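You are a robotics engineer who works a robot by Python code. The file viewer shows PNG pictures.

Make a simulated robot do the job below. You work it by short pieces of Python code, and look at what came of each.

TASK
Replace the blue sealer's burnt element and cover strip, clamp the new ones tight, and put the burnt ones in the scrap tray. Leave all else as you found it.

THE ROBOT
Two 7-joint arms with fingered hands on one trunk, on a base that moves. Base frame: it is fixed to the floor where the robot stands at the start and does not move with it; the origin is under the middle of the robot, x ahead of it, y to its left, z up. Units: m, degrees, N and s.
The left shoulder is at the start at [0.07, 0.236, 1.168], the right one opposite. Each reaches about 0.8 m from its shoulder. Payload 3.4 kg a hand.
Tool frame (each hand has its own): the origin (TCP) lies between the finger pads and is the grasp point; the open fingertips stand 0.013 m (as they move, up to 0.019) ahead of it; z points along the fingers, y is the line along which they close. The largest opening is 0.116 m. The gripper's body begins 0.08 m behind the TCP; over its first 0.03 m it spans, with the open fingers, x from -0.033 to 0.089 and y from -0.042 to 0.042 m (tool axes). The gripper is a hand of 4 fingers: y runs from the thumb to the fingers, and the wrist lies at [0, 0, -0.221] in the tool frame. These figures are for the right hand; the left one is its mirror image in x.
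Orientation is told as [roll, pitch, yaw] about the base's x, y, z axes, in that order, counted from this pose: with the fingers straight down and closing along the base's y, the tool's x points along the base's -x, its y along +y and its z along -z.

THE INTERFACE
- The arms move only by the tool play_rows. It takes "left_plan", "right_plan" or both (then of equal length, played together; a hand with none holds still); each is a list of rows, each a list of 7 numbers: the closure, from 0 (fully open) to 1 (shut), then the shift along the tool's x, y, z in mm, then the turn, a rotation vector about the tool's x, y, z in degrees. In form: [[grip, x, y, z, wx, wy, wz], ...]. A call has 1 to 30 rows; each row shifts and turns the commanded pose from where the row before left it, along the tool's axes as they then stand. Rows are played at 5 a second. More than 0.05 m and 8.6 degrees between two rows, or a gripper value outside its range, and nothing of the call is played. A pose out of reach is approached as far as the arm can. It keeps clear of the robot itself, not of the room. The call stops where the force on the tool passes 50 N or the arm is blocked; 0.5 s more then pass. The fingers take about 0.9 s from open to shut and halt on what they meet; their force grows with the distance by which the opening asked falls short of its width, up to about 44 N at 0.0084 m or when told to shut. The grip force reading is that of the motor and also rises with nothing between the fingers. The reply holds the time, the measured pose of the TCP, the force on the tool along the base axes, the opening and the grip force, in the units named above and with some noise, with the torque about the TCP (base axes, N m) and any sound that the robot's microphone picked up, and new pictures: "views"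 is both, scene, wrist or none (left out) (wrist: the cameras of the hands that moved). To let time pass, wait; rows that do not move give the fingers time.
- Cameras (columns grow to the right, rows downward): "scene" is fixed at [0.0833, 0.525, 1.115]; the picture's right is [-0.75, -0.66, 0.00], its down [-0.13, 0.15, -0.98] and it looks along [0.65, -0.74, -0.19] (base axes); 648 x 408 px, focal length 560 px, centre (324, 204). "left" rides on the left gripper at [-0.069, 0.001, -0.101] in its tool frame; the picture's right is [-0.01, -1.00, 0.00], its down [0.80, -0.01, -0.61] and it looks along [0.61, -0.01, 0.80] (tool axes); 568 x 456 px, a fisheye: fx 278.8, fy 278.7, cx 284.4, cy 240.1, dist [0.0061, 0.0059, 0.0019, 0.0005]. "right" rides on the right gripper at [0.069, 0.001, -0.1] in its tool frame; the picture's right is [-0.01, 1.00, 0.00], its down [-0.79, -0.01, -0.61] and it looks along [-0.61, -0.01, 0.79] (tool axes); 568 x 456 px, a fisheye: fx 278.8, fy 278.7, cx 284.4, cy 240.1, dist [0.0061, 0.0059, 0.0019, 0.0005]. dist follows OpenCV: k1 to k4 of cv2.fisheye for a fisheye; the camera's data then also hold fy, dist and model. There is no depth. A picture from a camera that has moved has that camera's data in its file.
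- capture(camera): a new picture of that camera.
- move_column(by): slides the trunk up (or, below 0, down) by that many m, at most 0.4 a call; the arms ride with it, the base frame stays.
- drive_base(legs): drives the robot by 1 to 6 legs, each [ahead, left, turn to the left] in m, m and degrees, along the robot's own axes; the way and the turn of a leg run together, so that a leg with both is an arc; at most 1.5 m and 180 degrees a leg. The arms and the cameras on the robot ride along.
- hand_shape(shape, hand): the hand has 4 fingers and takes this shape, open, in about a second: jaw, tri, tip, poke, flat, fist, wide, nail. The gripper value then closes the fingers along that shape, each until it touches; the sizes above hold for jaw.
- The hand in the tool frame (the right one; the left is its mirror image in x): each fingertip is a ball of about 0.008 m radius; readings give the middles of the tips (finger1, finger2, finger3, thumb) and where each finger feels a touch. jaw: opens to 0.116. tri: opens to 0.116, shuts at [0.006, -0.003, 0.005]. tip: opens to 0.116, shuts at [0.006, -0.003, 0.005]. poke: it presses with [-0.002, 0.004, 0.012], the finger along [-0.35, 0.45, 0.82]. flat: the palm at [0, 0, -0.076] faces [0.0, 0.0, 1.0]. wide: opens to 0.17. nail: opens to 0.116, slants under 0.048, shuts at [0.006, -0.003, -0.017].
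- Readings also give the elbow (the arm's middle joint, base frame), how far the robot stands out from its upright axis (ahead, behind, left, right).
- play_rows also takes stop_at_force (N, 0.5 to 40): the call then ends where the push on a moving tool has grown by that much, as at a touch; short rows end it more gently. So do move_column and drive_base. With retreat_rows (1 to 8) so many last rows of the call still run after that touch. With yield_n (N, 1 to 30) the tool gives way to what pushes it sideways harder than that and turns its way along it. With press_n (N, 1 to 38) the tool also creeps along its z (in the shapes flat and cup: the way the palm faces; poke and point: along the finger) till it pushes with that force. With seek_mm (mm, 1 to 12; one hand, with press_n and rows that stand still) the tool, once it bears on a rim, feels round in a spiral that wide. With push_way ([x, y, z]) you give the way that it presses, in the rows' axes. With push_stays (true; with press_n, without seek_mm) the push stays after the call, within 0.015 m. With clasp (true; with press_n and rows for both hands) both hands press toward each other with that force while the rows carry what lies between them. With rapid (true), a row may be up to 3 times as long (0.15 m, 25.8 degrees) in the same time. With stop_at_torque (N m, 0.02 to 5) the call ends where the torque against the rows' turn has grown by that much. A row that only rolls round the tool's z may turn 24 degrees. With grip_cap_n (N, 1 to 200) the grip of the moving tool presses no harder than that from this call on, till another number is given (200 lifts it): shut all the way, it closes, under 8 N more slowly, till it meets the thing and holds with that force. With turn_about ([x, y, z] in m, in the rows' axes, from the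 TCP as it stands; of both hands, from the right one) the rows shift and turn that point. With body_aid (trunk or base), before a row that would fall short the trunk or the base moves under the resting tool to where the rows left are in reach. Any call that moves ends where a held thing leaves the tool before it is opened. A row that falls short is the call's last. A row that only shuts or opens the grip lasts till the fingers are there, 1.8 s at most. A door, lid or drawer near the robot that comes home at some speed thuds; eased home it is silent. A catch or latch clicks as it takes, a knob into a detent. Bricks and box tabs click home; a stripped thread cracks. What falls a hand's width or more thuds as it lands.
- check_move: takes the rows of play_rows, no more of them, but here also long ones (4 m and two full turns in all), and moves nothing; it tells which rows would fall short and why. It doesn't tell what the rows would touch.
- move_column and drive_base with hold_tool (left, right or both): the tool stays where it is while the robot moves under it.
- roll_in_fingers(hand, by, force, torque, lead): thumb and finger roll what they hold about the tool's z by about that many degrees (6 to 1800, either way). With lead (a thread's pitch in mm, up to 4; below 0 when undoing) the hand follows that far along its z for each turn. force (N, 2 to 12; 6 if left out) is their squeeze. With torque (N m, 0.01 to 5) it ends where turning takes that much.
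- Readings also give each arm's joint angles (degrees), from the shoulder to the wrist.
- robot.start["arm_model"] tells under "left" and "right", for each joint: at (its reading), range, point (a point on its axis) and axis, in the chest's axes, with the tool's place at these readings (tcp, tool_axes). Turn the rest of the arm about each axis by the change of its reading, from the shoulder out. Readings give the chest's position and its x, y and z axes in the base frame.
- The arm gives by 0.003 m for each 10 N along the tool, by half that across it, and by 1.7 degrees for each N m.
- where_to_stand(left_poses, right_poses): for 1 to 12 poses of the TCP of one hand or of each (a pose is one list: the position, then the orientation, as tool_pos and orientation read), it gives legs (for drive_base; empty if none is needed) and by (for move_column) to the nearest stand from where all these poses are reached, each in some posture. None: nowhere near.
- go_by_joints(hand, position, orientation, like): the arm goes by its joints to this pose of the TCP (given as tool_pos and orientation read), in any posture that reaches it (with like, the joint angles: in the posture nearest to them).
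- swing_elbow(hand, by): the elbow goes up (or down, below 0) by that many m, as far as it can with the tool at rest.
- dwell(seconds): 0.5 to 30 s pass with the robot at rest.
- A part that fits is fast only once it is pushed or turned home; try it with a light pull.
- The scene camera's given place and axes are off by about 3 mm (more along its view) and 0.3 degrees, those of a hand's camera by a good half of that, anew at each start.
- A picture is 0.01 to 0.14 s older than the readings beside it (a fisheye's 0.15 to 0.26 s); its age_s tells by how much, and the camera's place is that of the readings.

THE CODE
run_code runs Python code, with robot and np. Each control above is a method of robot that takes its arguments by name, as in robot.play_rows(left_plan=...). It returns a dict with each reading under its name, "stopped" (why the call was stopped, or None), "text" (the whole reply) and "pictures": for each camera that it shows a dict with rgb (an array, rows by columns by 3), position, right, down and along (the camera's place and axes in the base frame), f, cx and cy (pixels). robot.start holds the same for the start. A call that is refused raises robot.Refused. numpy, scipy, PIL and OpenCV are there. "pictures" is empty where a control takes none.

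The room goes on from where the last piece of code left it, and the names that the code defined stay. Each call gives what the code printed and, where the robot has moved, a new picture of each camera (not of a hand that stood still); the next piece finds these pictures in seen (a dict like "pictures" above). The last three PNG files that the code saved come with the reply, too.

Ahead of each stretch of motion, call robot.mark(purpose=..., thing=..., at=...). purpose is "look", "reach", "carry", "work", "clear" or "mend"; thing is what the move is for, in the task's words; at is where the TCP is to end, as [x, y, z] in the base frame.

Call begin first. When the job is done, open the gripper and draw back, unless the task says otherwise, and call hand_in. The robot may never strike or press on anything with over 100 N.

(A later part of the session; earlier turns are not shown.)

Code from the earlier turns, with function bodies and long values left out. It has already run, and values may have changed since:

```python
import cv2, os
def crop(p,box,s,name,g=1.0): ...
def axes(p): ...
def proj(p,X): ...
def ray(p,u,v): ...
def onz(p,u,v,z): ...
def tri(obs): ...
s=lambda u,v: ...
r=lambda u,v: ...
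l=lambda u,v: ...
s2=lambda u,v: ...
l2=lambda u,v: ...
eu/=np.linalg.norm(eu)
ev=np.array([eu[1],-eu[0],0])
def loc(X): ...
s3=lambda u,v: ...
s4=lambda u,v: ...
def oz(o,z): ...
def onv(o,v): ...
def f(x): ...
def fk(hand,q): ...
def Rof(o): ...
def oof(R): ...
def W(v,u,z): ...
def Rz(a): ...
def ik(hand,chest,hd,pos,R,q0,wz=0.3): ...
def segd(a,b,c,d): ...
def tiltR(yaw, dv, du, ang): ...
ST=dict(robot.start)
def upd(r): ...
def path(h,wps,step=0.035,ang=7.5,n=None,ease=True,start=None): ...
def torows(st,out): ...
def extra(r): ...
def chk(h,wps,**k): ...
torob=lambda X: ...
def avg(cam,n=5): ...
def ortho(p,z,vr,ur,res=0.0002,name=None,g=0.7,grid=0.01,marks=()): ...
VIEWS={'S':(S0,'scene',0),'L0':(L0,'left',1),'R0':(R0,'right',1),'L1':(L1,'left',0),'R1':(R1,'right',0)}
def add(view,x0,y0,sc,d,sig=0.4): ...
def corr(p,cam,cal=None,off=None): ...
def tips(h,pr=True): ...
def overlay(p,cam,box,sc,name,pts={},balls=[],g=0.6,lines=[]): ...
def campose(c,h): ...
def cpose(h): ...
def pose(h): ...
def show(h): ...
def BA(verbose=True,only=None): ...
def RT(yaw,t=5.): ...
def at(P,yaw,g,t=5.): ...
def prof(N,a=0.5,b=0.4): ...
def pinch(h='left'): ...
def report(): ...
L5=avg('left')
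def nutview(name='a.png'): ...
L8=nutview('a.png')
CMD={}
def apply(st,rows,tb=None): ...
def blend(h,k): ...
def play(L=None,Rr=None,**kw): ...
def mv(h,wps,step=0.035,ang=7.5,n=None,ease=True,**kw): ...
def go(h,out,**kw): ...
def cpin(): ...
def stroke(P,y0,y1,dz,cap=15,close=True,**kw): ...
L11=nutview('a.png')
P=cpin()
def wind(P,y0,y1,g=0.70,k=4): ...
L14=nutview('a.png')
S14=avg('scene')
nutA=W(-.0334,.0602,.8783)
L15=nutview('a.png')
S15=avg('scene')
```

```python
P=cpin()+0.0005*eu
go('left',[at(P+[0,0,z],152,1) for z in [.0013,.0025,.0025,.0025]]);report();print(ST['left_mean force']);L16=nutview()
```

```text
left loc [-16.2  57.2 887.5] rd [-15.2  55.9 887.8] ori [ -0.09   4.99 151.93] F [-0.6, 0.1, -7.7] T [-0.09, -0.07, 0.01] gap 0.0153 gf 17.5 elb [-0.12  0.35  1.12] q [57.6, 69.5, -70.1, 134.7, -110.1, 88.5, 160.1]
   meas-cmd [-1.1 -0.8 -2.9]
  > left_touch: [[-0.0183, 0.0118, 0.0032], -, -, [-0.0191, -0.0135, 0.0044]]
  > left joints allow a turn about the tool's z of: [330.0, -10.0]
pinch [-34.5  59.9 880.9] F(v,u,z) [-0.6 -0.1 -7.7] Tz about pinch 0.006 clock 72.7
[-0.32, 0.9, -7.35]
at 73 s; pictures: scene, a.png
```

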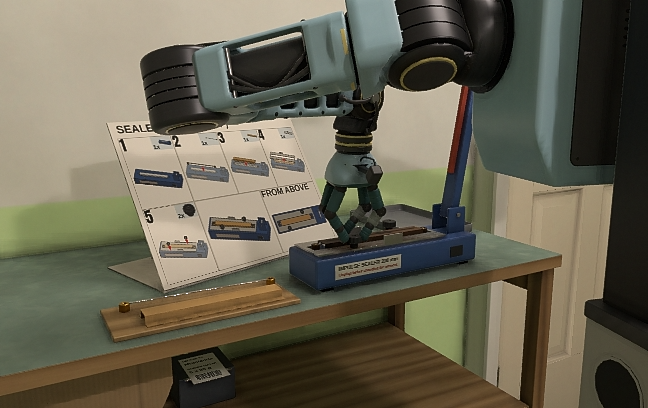

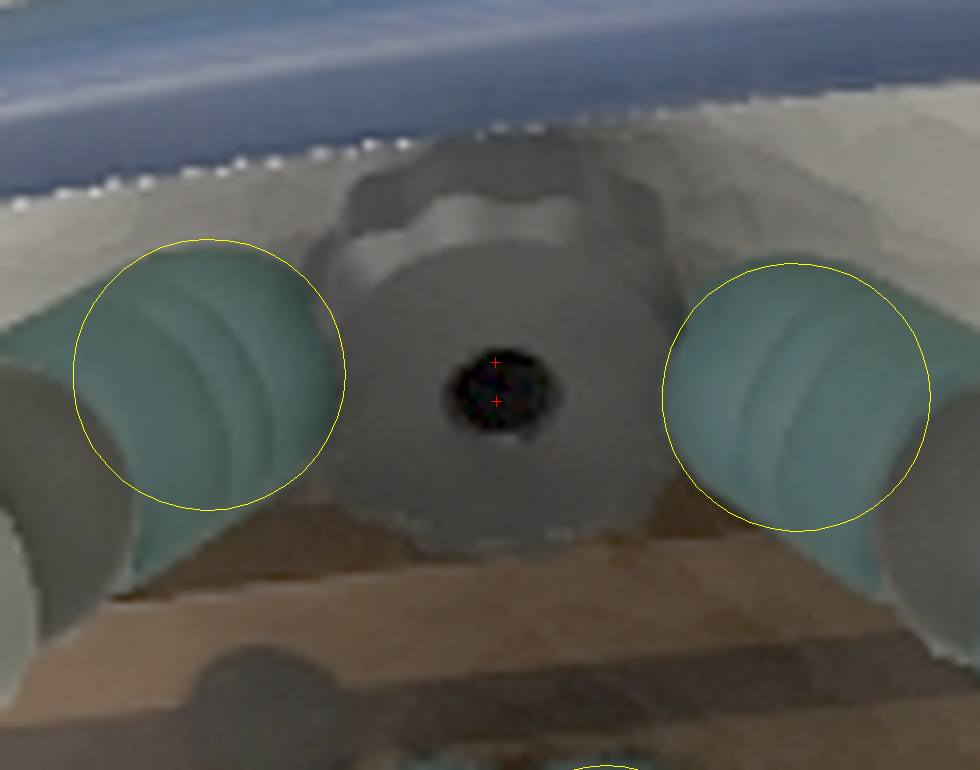

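```python
def hole(p=None):
    """pixel of the nut's dark bore near the pinch"""
    p=p or avg('left',3);g=cv2.GaussianBlur(p['rgb'].astype(float).mean(2),(0,0),1.0)
    x0,y0=268,165;a=g[y0:y0+42,x0:x0+36];b=cv2.GaussianBlur(g,(0,0),4)[y0:y0+42,x0:x0+36]-cv2.GaussianBlur(g,(0,0),8)[y0:y0+42,x0:x0+36]
    j,i=np.unravel_index(b.argmin(),b.shape);Y,X=np.mgrid[:42,:36];m=np.hypot(X-i,Y-j)<10
    th=(np.percentile(a[m],10)+np.percentile(a[m],85))/2;w=(a<th)&m
    return x0+X[w].mean()+.5,y0+Y[w].mean()+.5
print([np.round(hole(p),1) for p in [L5,L8,L11,L14,L15,L16]])
def unstroke(P,y0,y1,dz=0.004,cap=18):
    N=int(np.ceil(abs(y1-y0)/22+1.1))
    out=[at(P,y0,1.0)]*2+[at(P+[0,0,dz*a],y0+(y1-y0)*a,1.0) for a in prof(N,0.4,0.5)]
    out+=[out[-1]]*2
    r=go('left',out,rapid=True,grip_cap_n=cap);report();print('mean',ST['left_mean force'],'hole',np.round(hole(),1));return ST['left_mean force'][2]
nutA=W(-.0330,.0605,.8795)
wind(nutA,152,-170,k=2);print('hole',np.round(hole(),1))
fz=unstroke(nutA,-170,152)
```

```text
[array([284.9, 184.8]), array([291.9, 191.6]), array([284.9, 183.7]), array([284.4, 191.6]), array([286.9, 187. ]), array([286.8, 186.4])]
left loc [-15.9  68.8 884.8] rd [-14.7  66.9 885.8] ori [   0.      4.94 -169.92] F [-0.3, 0.7, 0.3] T [0.01, 0.01, 0.02] gap 0.0354 gf 0.1 elb [-0.12  0.35  1.13] q [67.4, 70.0, -80.7, 133.8, -108.6, 88.3, -161.5]
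   meas-cmd [ 1.  -0.9 -1.4]
  > left joints allow a turn about the tool's z of: [10.0, -330.0]
pinch [-32.   59.6 878.1] F(v,u,z) [-0.5  0.6  0.3] Tz about pinch 0.034 clock 78.2
hole [290.5 184.3]
left loc [-15.   56.  888.4] rd [-14.6  54.9 887.8] ori [  0.26   5.16 152.39] F [-3.1, 1.1, -8.1] T [-0.07, -0.1, -0.01] gap 0.0159 gf 18.0 elb [-0.13  0.35  1.11] q [57.9, 69.6, -70.3, 134.6, -110.0, 88.1, 160.2]
   meas-cmd [-0.3 -1.8 -1.8]
  > left_touch: [[-0.0187, 0.0105, 0.0043], -, -, [-0.0169, -0.0131, 0.0041]]
  > left joints allow a turn about the tool's z of: [330.0, -10.0]
pinch [-33.3  58.5 881.7] F(v,u,z) [-3.3 -0.  -8.1] Tz about pinch -0.018 clock 83.0
mean [-3.16, 0.43, -8.32] hole [288.5 184.9]
at 83 s; pictures: scene
```

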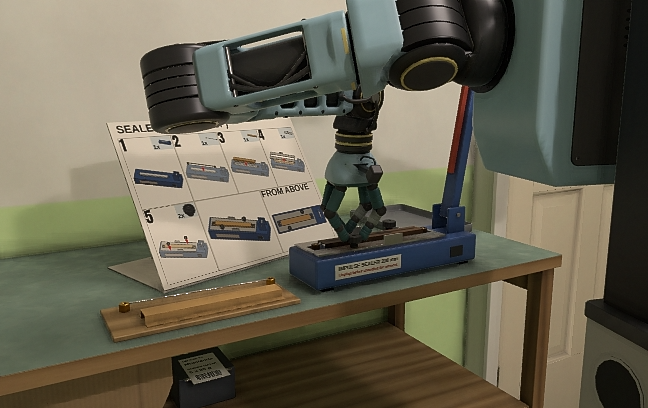

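```python
nutA=nutA-0.0008*ev+0.0011*eu
for k in range(2):
    nutA=nutA+[0,0,0.0008]
    wind(nutA,152,-170,k=2);hh=hole();print('hole',np.round(hh,1))
    if abs(hh[0]-285.8)>7 or abs(hh[1]-187)>7: break
    fz=unstroke(nutA,-170,152,dz=0.0032)
    if fz>-2: break
L17=nutview('a.png');S17=avg('scene')
crop(S17,(330,215,380,260),16,'c.png',0.6)
```

```text
left loc [-18.1  69.6 887.9] rd [-16.   68.3 886.7] ori [  -0.13    5.09 -170.14] F [-0.2, 0.2, 0.0] T [0.02, 0.02, -0.01] gap 0.0353 gf 0.0 elb [-0.12  0.35  1.13] q [65.7, 70.1, -79.4, 134.2, -109.3, 88.5, -161.5]
   meas-cmd [-0.3 -1.2  0.9]
  > left joints allow a turn about the tool's z of: [10.0, -330.0]
pinch [-34.1  60.5 881.2] F(v,u,z) [-0.3  0.1  0. ] Tz about pinch -0.006 clock 88.8
hole [285.8 185.2]
left loc [-13.8  57.9 888.7] rd [-13.7  56.4 889.2] ori [  0.02   4.77 151.92] F [0.3, 0.5, -0.6] T [0.0, 0.0, -0.01] gap 0.0144 gf 17.4 elb [-0.13  0.35  1.11] q [56.2, 69.2, -68.2, 134.1, -109.8, 89.1, 159.3]
   meas-cmd [ 1.7 -1.  -1.4]
  > left_touch: [[-0.0179, 0.0119, 0.0036], -, -, [-0.0173, -0.0131, 0.0038]]
  > left joints allow a turn about the tool's z of: [330.0, -10.0]
pinch [-32.1  60.6 882.2] F(v,u,z) [ 0.1  0.6 -0.6] Tz about pinch 0.001 clock 93.6
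mean [-0.37, 0.31, -0.22] hole [285.  186.7]
at 94 s; pictures: scene, a.png, c.png
```

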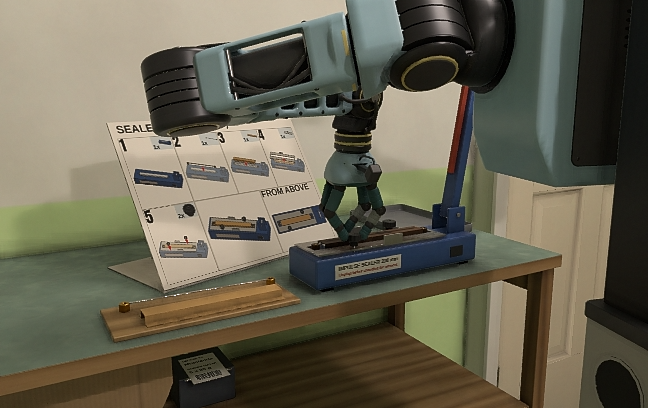

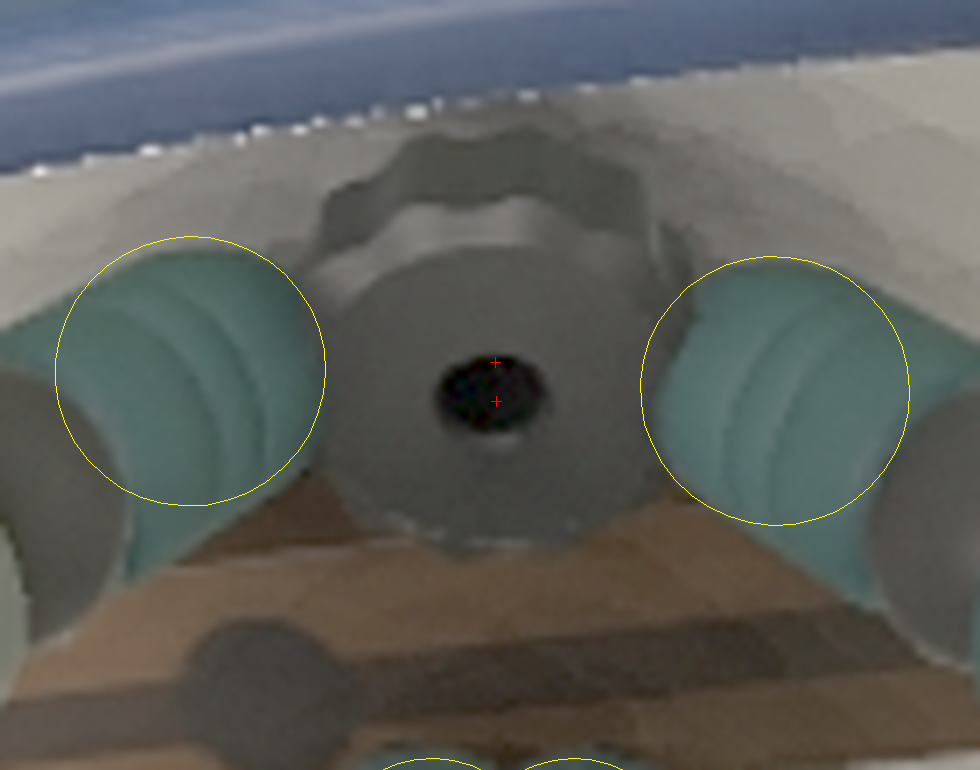

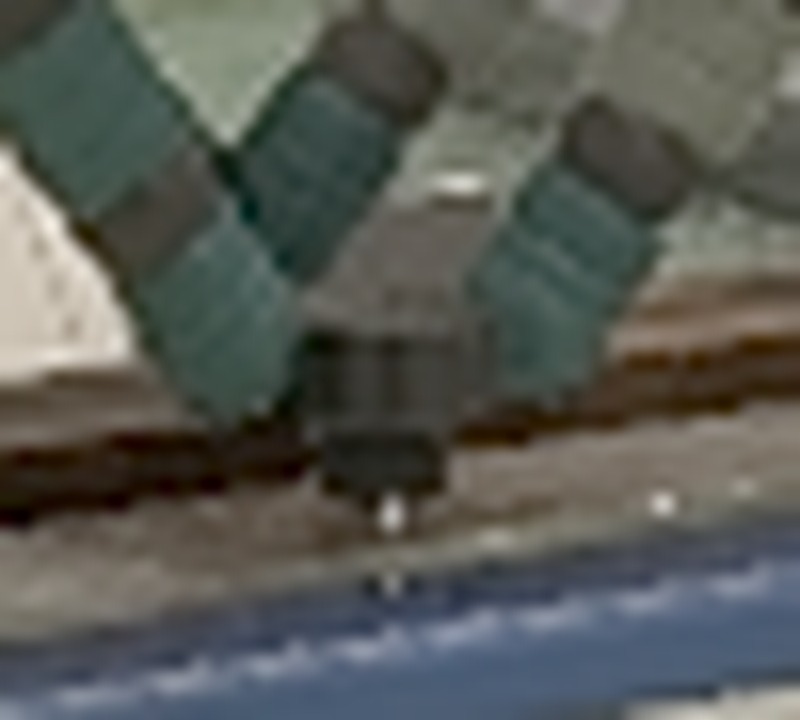

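```python
P=cpin();print(loc(P))
robot.mark(purpose='carry',thing="the near thumb nut, off its stud",at=at(P+[0,0,.03],152,1)[0].tolist())
go('left',[at(P+[0,0,z],152,1) for z in [.002,.005,.010,.015,.020]],stop_at_force=5);report();L18=nutview();S18=avg('scene')
crop(S18,(330,205,380,255),16,'c.png',0.6)
```

```text
[-0.0334  0.0614  0.8832]
left loc [-14.7  59.2 909.1] rd [-15.3  56.3 909.4] ori [  0.04   4.86 151.86] F [-1.0, 0.3, -1.0] T [-0.02, -0.02, 0.0] gap 0.0144 gf 18.1 elb [-0.13  0.35  1.13] q [60.1, 70.0, -68.1, 135.4, -106.1, 90.9, 159.7]
   meas-cmd [ 0.4  0.5 -0.8]
  > left_touch: [[-0.0173, 0.012, 0.0039], -, -, [-0.0176, -0.0125, 0.0035]]
  > left joints allow a turn about the tool's z of: [330.0, -10.0]
pinch [-33.   61.9 902.5] F(v,u,z) [-1.  -0.1 -1. ] Tz about pinch -0.004 clock 95.1
at 95 s; pictures: scene, left, a.png, c.png
```

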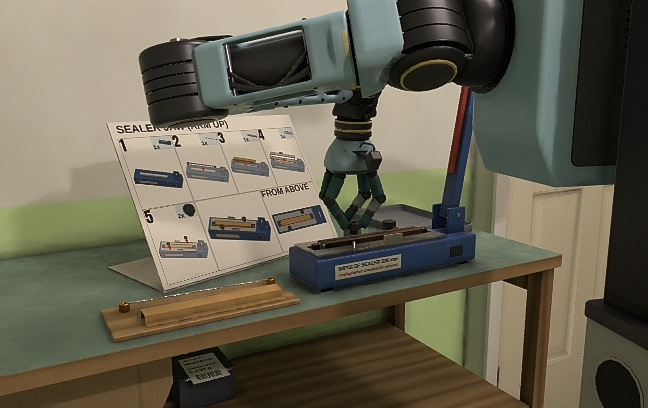

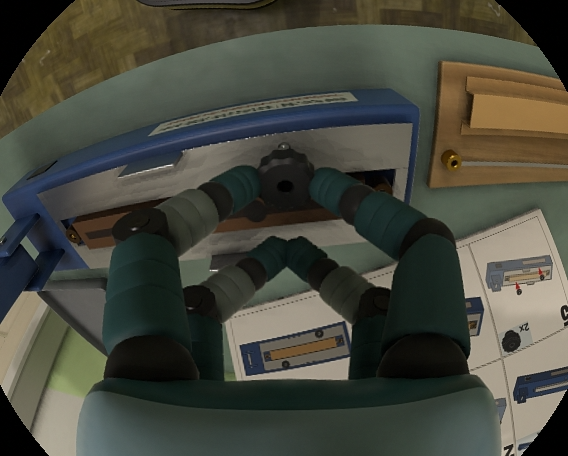

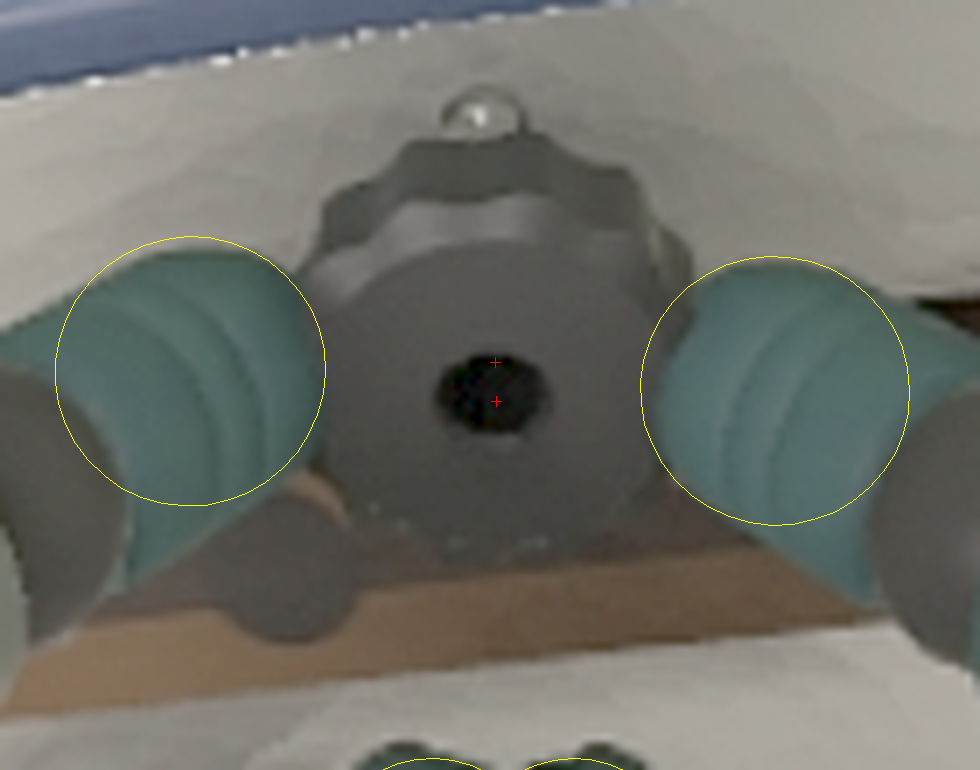

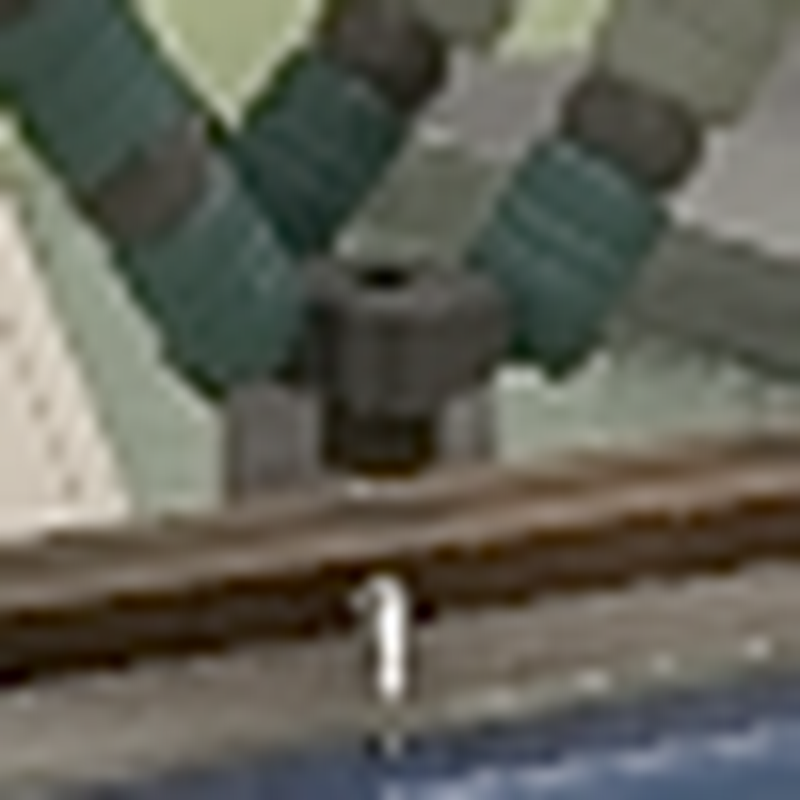

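```python
def spline(pts,N,a=0.45,b=0.35):
    """smooth path through control points (Bezier), evenly timed with ease"""
    pts=np.array(pts,float);from scipy.special import comb
    n=len(pts)-1;t=np.linspace(0,1,400)[:,None]
    B=sum(comb(n,i)*t**i*(1-t)**(n-i)*pts[i] for i in range(n+1))
    s=np.r_[0,np.cumsum(np.linalg.norm(np.diff(B,axis=0),axis=1))];s/=s[-1]
    f=prof(N,a,b);return [np.array([np.interp(x,s,B[:,k]) for k in range(3)]) for x in f],f
parkA=W(.125,-.05,.817)
robot.mark(purpose='carry',thing="the near thumb nut, to the table",at=at(parkA,-20,1)[0].tolist())
P=cpin();ps,f=spline([P,P+[0,0,.03],W(.125,-.05,.95),W(.125,-.05,.92),parkA+[0,0,.012]],14)
out=[at(p,152-172*min(1,a/0.8),1) for p,a in zip(ps,f)]
for p,a in zip(ps,f): print((1000*loc(p)).round(0),round(152-172*min(1,a/0.8)),end=' ')
print(robot.check_move(left_plan=torows(CMD['left'],out))['text'])
go('left',out,rapid=True);report()
```

```text
[-29.  59. 911.] 144 [-14.  48. 920.] 128 [  3.  36. 925.] 111 [ 20.  24. 928.] 94 [ 38.  11. 930.] 77 [ 55.  -1. 930.] 60 [ 73. -13. 928.] 44 [ 89. -25. 924.] 27 [105. -36. 914.] 10 [117. -44. 899.] -7 [123. -48. 879.] -20 [125. -50. 858.] -20 [125. -50. 836.] -20 [125. -50. 829.] -20 every row is in reach
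left fingertips at the last pose, as now bent (base frame): [[0.745, -0.316, 0.829], [0.705, -0.315, 0.833], [0.702, -0.325, 0.833], [0.733, -0.348, 0.829]]
left loc [106.1 -52.5 838.6] rd [106.2 -53.9 838.3] ori [  0.53   5.04 -19.83] F [-0.1, 0.6, -0.1] T [-0.02, -0.01, 0.0] gap 0.0143 gf 18.1 elb [-0.04  0.2   1.09] q [68.9, 33.5, -79.7, 82.3, -103.0, 88.7, -27.4]
   meas-cmd [-0.4 -2.6  3. ]
  > left_touch: [[-0.0177, 0.0119, 0.0036], -, -, [-0.0182, -0.0131, 0.004]]
  > left joints allow a turn about the tool's z of: [140.0, -200.0]
pinch [124.6 -52.5 831.9] F(v,u,z) [-0.3  0.5 -0.1] Tz about pinch -0.010 clock 98.5
at 99 s; pictures: scene, left
```

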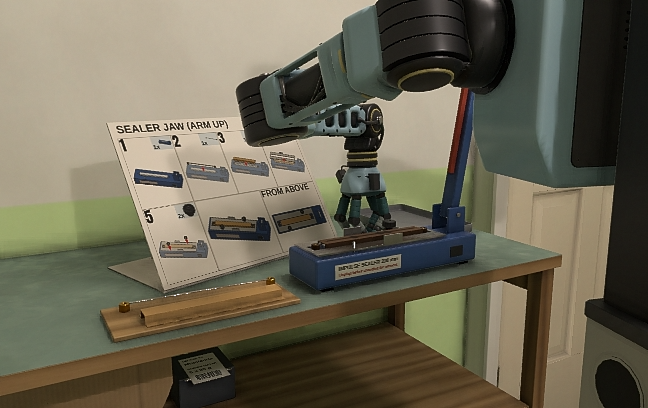

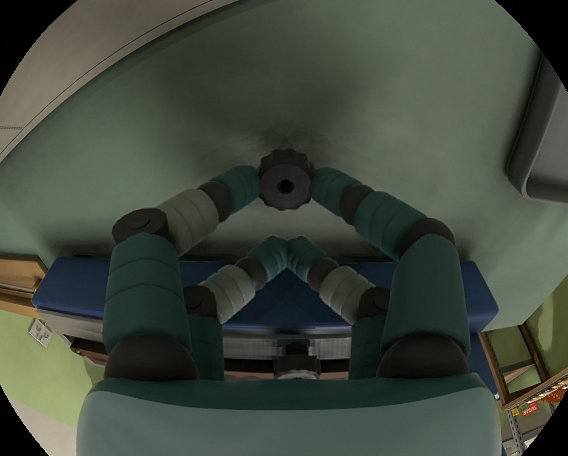

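```python
P=cpin()
go('left',[at(P-[0,0,z],-20,1) for z in [.004,.008,.011,.013,.015,.017,.019,.021]],stop_at_force=2.5);report();L19=nutview()
```

```text
left loc [106.5 -51.1 822.5] rd [105.7 -53.  821.7] ori [  0.53   5.07 -19.82] F [-0.1, -0.5, 0.5] T [0.01, 0.0, -0.03] gap 0.0145 gf 18.1 elb [-0.04  0.2   1.08] q [67.7, 33.0, -80.3, 81.1, -103.9, 87.0, -28.0]
   meas-cmd [ 0.1 -0.5  7.2]
STOPPED stopped in row 7 (left hand): the force on the tool changed by as much as was asked; the commanded pose now lies on the row's line, as far along as the tool got
  > left_touch: [[-0.0181, 0.0131, 0.0045], -, -, [-0.0179, -0.0126, 0.0029]]
  > left joints allow a turn about the tool's z of: [140.0, -200.0]
  > stopped in row 7 (left hand): the force on the tool changed by as much as was asked; the commanded pose now lies on the row's line, as far along as the tool got
pinch [125.  -51.1 815.9] F(v,u,z) [ 0.1 -0.5  0.5] Tz about pinch -0.021 clock 100.3
at 100 s; pictures: scene, left, a.png
```

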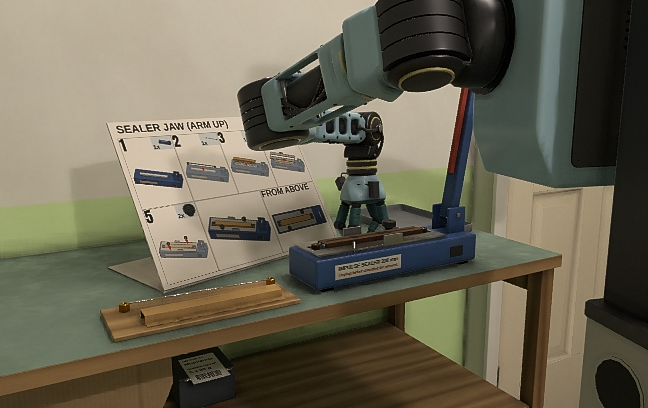

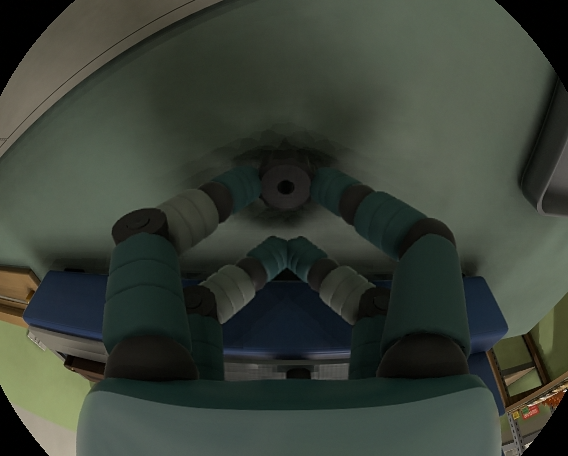

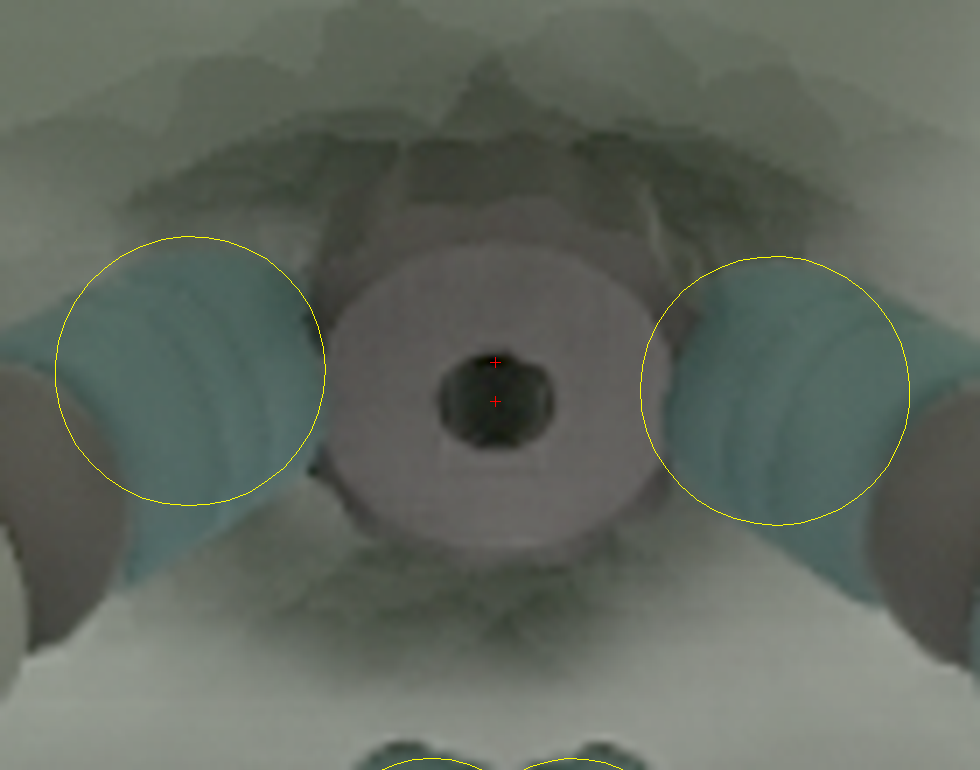

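```python
parkA=pinch().copy()
nutB=W(.0345,-.059,.877)
robot.mark(purpose='clear',thing="the near thumb nut",at=at(parkA+[0,0,.02],-20,1)[0].tolist())
P=cpin()
go('left',[at(P,-20,.8),at(P,-20,.70),at(P+[0,0,.004],-20,.70),at(P+[0,0,.02],-20,.70)])
robot.mark(purpose='reach',thing="the sealer's far thumb nut",at=at(nutB,-165,1)[0].tolist())
P=cpin();ps,f=spline([P,P+[0,0,.09],W(.09,-.055,.94),nutB+[0,0,.05],nutB+[0,0,.014]],11)
out=[at(p,-20-145*np.clip((a-.15)/0.8,0,1),.70) for p,a in zip(ps,f)]
for p,a in zip(ps,f): print((1000*loc(p)).round(0),round(-20-145*np.clip((a-.15)/0.8,0,1)),end=' ')
go('left',out,rapid=True);report()
L20=avg('left');t,w=tips('left',False)
overlay(L20,'left',(200,110,380,250),7,'a.png',{'B':nutB+[0,0,.004],'pin':pinch()},w,g=0.5)
```

```text
left loc [105.6 -52.  842.9] rd [106.9 -50.9 842.8] ori [ -0.16   4.77 -19.83] F [-1.2, -0.3, 0.7] T [-0.03, -0.01, 0.01] gap 0.0359 gf 0.2 elb [-0.04  0.21  1.09] q [69.1, 34.4, -79.2, 83.5, -102.7, 88.6, -27.3]
   meas-cmd [-0.9 -1.   0.4]
  > left joints allow a turn about the tool's z of: [140.0, -200.0]
[125. -51. 844.] -20 [124. -51. 861.] -20 [121. -52. 879.] -38 [115. -52. 895.] -57 [106. -53. 910.] -75 [ 92. -54. 921.] -94 [ 75. -56. 925.] -112 [ 58. -57. 922.] -131 [ 44. -58. 912.] -149 [ 35. -59. 897.] -165 [ 34. -59. 891.] -165 left loc [ 49.2 -47.3 897.1] rd [ 50.  -47.5 896.8] ori [   0.47    4.84 -165.05] F [0.3, 0.0, 0.6] T [0.0, -0.02, 0.02] gap 0.0359 gf 0.1 elb [-0.04  0.24  1.13] q [77.5, 42.1, -85.2, 108.9, -104.5, 91.3, -153.9]
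   meas-cmd [-0.4  1.2 -0.5]
  > left joints allow a turn about the tool's z of: [20.0, -330.0]
pinch [ 34.1 -57.9 890.5] F(v,u,z) [0.3 0.1 0.6] Tz about pinch 0.019 clock 104.8
at 105 s; pictures: scene, left, a.png
```

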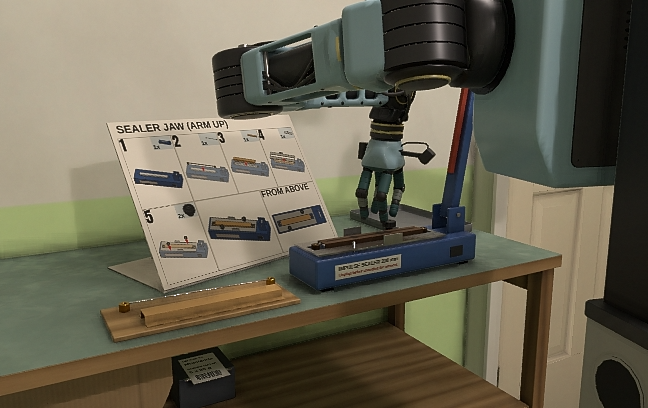

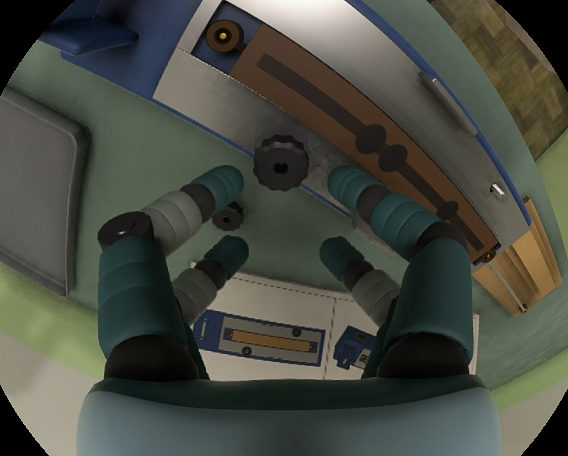

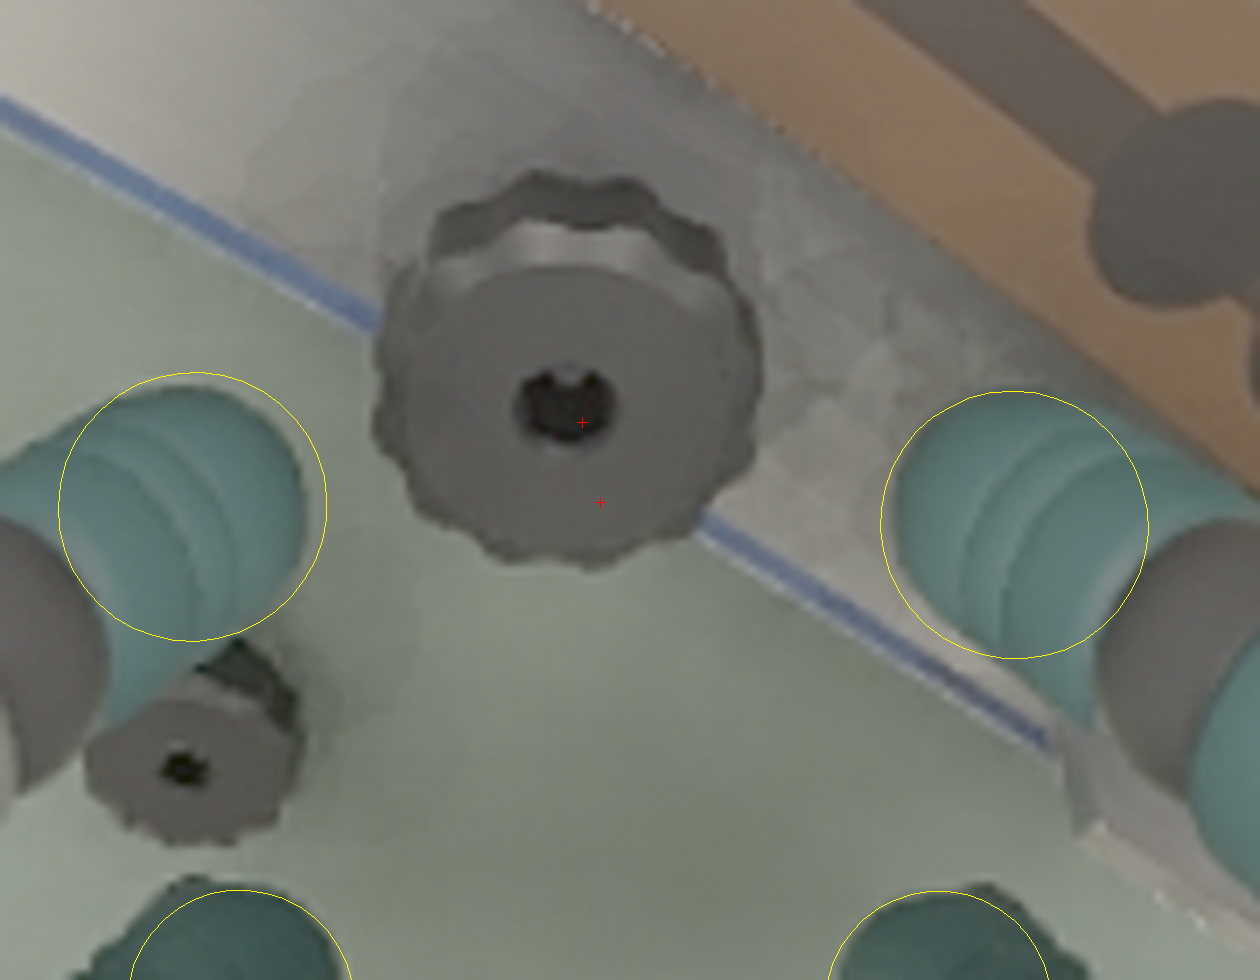

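```python
VIEWS['L20']=(L20,'left',0);add('L20',200,110,7,dict(B=(566,407)))
X=onz(corr(L20,'left'),200+566/7,110+407/7,.881);d=X-pinch();print(loc(X),d@ev,d@eu)
nutB=cpin()+d;nutB[2]=.8768;print(loc(nutB))
go('left',[at(nutB+[0,0,.008],-170,.70),at(nutB+[0,0,.002],-172,.70),at(nutB,-172,.72)]);report();hh=hole();print(hh)
if abs(hh[0]-285.8)<5 and abs(hh[1]-186.5)<5:
    robot.mark(purpose='work',thing="undo the sealer's far thumb nut",at=at(nutB,152,1)[0].tolist())
    go('left',[at(nutB,-172,1)]*2+[at(nutB,-168,1),at(nutB,-164,1)],grip_cap_n=25);report();L21=nutview()
```

```text
[ 0.0342 -0.0605  0.881 ] 0.00012161664888071119 -0.0026150572620137758
[ 0.0345 -0.0613  0.8768]
left loc [ 51.2 -51.2 885.6] rd [ 52.1 -54.2 882.8] ori [   0.33    4.73 -171.85] F [0.6, 0.3, 0.3] T [0.03, 0.03, 0.0] gap 0.0322 gf 0.0 elb [-0.04  0.24  1.12] q [76.6, 41.2, -86.5, 107.7, -105.8, 89.3, -160.5]
   meas-cmd [0.3 1.6 2.1]
  > left joints allow a turn about the tool's z of: [10.0, -340.0]
pinch [ 34.8 -59.9 879. ] F(v,u,z) [0.5 0.5 0.3] Tz about pinch 0.004 clock 106.0
(np.float64(287.3758620689655), np.float64(189.18965517241378))
left loc [ 51.1 -50.3 883.5] rd [ 51.  -50.3 883.6] ori [  -0.02    4.87 -163.89] F [0.0, 0.7, -0.6] T [0.04, 0.0, -0.01] gap 0.0147 gf 3.5 elb [-0.04  0.23  1.12] q [76.4, 40.7, -86.1, 107.1, -105.7, 90.5, -152.9]
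   meas-cmd [1.6 0.2 0. ]
  > left_touch: [-, -, -, [-0.0192, -0.0136, 0.0051]]
  > left joints allow a turn about the tool's z of: [20.0, -340.0]
pinch [ 36.1 -61.2 876.9] F(v,u,z) [-0.2  0.7 -0.6] Tz about pinch 0.002 clock 107.4
at 108 s; pictures: scene, left, a.png
```

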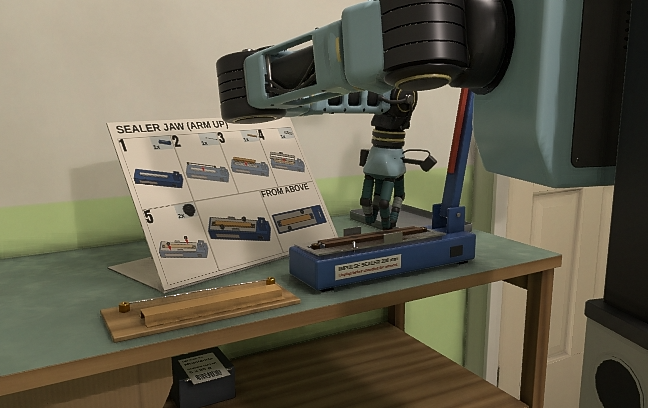

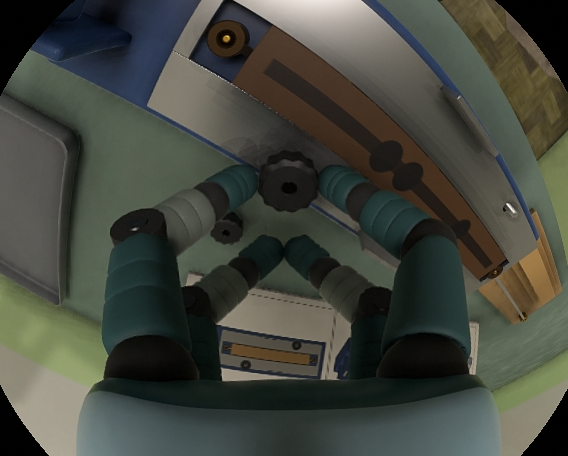

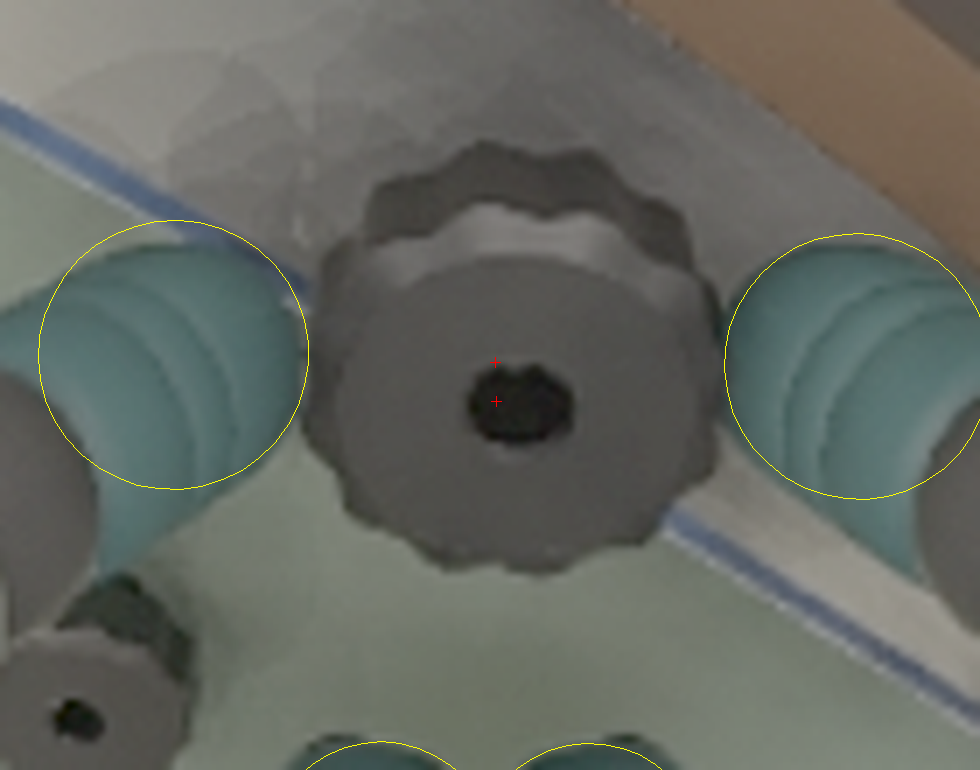

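```python
nutB=cpin()+0.0012*(-0.59*ev+0.81*eu)
go('left',[at(nutB,-164,1)]*3+[at(nutB,-160,1),at(nutB,-156,1)],grip_cap_n=25);report();L21=nutview()
```

```text
left loc [ 48.6 -46.5 883. ] rd [ 50.1 -49.4 882.9] ori [   0.2     5.02 -156.29] F [0.4, -2.8, -0.2] T [-0.05, -0.05, 0.01] gap 0.0147 gf 25.2 elb [-0.04  0.23  1.12] q [75.9, 41.1, -85.7, 107.6, -105.9, 91.1, -145.3]
   meas-cmd [ 1.1  1.  -0.5]
  > left_touch: [[-0.0179, 0.012, 0.0043], -, -, [-0.0208, -0.0132, 0.0041]]
  > left joints allow a turn about the tool's z of: [20.0, -330.0]
pinch [ 35.2 -59.3 876.3] F(v,u,z) [ 1.3 -2.5 -0.2] Tz about pinch -0.040 clock 109.2
at 109 s; pictures: scene, left, a.png
```

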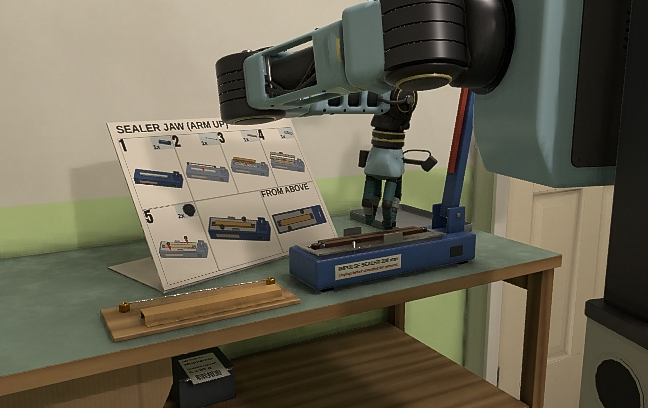

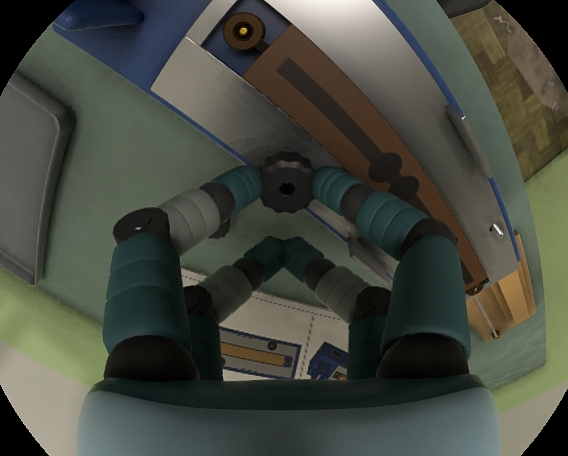

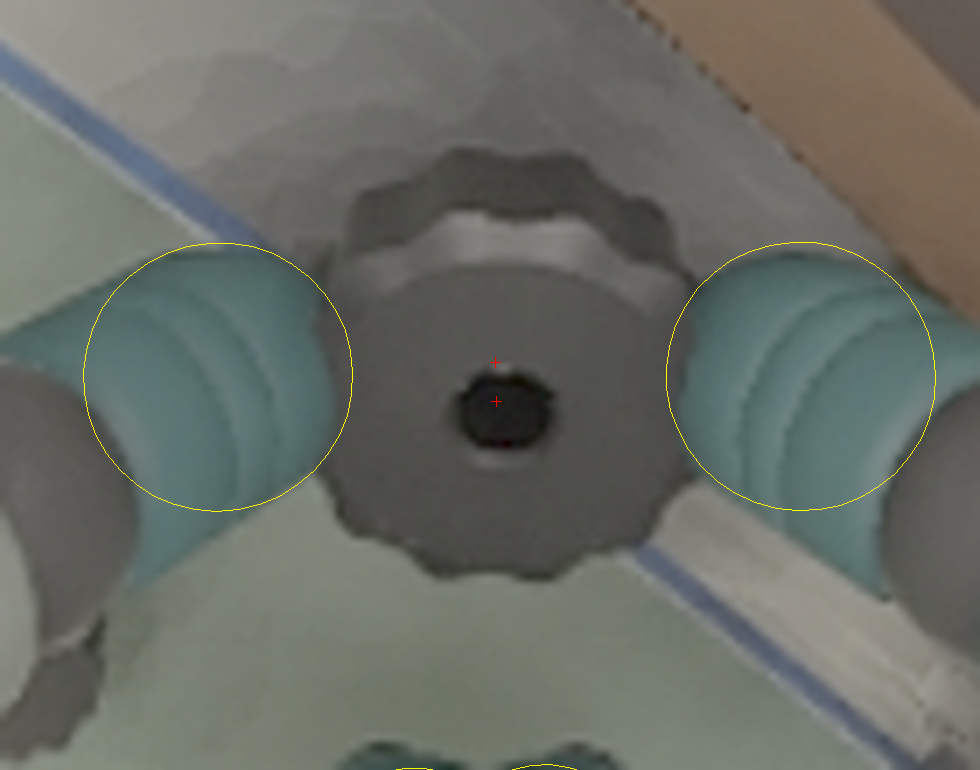

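```python
def recentre(P,k=0.5,ztop=0.0048):
    """shift of the pinch that centres the nut's bore, from the hand camera"""
    p=avg('left',3);hh=hole(p);q=corr(p,'left');pin=pinch()
    d=onz(q,*hh,pin[2]+ztop)-pin;d[2]=0
    print('hole',np.round(hh,1),'off',round(1000*d@ev,1),round(1000*d@eu,1));return P+k*d,np.linalg.norm(d)
nutB=nutB-0.0004*eu
stroke(nutB,-156,152,0.0008,cap=20,close=False);print(np.round(hole(),1))
for k in range(3):
    nutB=nutB+[0,0,0.00088]
    wind(nutB,152,-172,k=2);nutB,e=recentre(nutB)
    if e>0.003: break
    stroke(nutB,-172,152,0.0009,cap=18);print(np.round(hole(),1))
L22=nutview()
```

```text
left loc [ 53.1 -61.4 883.7] rd [ 53.4 -64.3 883.3] ori [  0.19   4.94 151.81] F [2.2, -0.2, -0.6] T [0.01, -0.05, -0.06] gap 0.0154 gf 20.2 elb [-0.06  0.23  1.05] q [56.2, 36.7, -62.6, 107.9, -118.8, 100.6, 157.6]
   meas-cmd [ 0.6  2.  -0.6]
  > left_touch: [[-0.0181, 0.0114, 0.0044], -, -, [-0.0192, -0.0145, 0.0044]]
  > left joints allow a turn about the tool's z of: [330.0, -20.0]
pinch [ 34.8 -58.7 877. ] F(v,u,z) [ 2.1  0.6 -0.6] Tz about pinch -0.044 clock 112.9
[288.9 189.8]
left loc [ 49.8 -52.  884.5] rd [ 50.8 -54.1 883.6] ori [  -0.15    5.1  -172.26] F [0.0, 0.8, -0.3] T [0.02, 0.01, -0.01] gap 0.0347 gf 0.0 elb [-0.04  0.23  1.12] q [76.9, 40.8, -86.3, 107.8, -105.8, 90.1, -160.6]
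   meas-cmd [-0.8  0.1  0.2]
  > left joints allow a turn about the tool's z of: [10.0, -340.0]
pinch [ 33.4 -60.5 877.8] F(v,u,z) [-0.3  0.8 -0.3] Tz about pinch 0.005 clock 116.7
hole [287.1 190.8] off 1.0 1.1
left loc [ 53.9 -61.5 885.5] rd [ 55.1 -63.2 884.6] ori [  0.2    5.1  152.13] F [3.9, 0.7, -1.1] T [-0.03, -0.08, -0.08] gap 0.0142 gf 18.1 elb [-0.06  0.23  1.05] q [56.3, 36.9, -62.6, 108.0, -118.9, 100.7, 157.9]
   meas-cmd [0.9 1.4 0.2]
  > left_touch: [[-0.0191, 0.0118, 0.0044], -, -, [-0.0173, -0.0123, 0.0045]]
  > left joints allow a turn about the tool's z of: [330.0, -20.0]
pinch [ 35.6 -58.9 878.8] F(v,u,z) [ 3.4  2.  -1.1] Tz about pinch -0.035 clock 120.9
[285.4 186. ]
left loc [ 50.9 -52.4 885.9] rd [ 51.5 -54.2 885.8] ori [   0.25    4.8  -172.31] F [0.1, -0.1, 0.4] T [0.01, 0.0, 0.03] gap 0.0343 gf 0.0 elb [-0.04  0.23  1.12] q [76.8, 41.1, -86.0, 107.8, -105.6, 90.0, -161.0]
   meas-cmd [-0.2 -0.8  0.7]
  > left joints allow a turn about the tool's z of: [10.0, -340.0]
pinch [ 34.5 -60.9 879.3] F(v,u,z) [ 0.1 -0.1  0.4] Tz about pinch 0.028 clock 125.8
hole [288.  188.6] off -0.0 0.9
left loc [ 54.1 -60.9 886.1] rd [ 53.1 -62.7 887.2] ori [  0.1    5.08 151.94] F [1.1, 1.4, -0.7] T [0.01, -0.04, -0.1] gap 0.0143 gf 17.9 elb [-0.06  0.23  1.05] q [56.4, 36.6, -62.5, 107.8, -118.8, 101.0, 157.7]
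   meas-cmd [1.1 1.4 0. ]
  > left_touch: [[-0.0189, 0.0121, 0.0039], -, -, [-0.0195, -0.0122, 0.0043]]
  > left joints allow a turn about the tool's z of: [330.0, -20.0]
pinch [ 35.8 -58.3 879.5] F(v,u,z) [ 0.6  1.7 -0.7] Tz about pinch -0.068 clock 129.9
[286.9 186.1]
left loc [ 50.8 -50.6 886. ] rd [ 50.7 -52.1 885.1] ori [   0.01    4.99 -171.98] F [-0.6, 0.5, -0.1] T [0.03, -0.01, -0.02] gap 0.0358 gf 0.0 elb [-0.04  0.24  1.12] q [76.7, 41.3, -86.0, 107.9, -105.8, 90.1, -160.7]
   meas-cmd [-0.3  0.5 -0.1]
  > left joints allow a turn about the tool's z of: [10.0, -340.0]
pinch [ 34.4 -59.3 879.4] F(v,u,z) [-0.7  0.3 -0.1] Tz about pinch -0.009 clock 134.4
hole [284.8 187.1] off -0.1 -0.6
left loc [ 50.4 -62.3 887.4] rd [ 51.2 -64.3 886.9] ori [ -0.13   5.06 151.89] F [-4.6, 5.2, 0.9] T [0.03, 0.06, -0.07] gap 0.0141 gf 18.4 elb [-0.06  0.22  1.05] q [56.6, 36.6, -62.7, 108.0, -118.6, 101.2, 158.0]
   meas-cmd [-2.6  0.4  0.4]
  > left_touch: [[-0.0172, 0.0111, 0.0039], -, -, [-0.0174, -0.0131, 0.0032]]
  > left joints allow a turn about the tool's z of: [330.0, -20.0]
pinch [ 32.1 -59.6 880.8] F(v,u,z) [-6.1  3.3  0.9] Tz about pinch -0.025 clock 139.2
[287.5 191.2]
at 139 s; pictures: scene, left, a.png
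```

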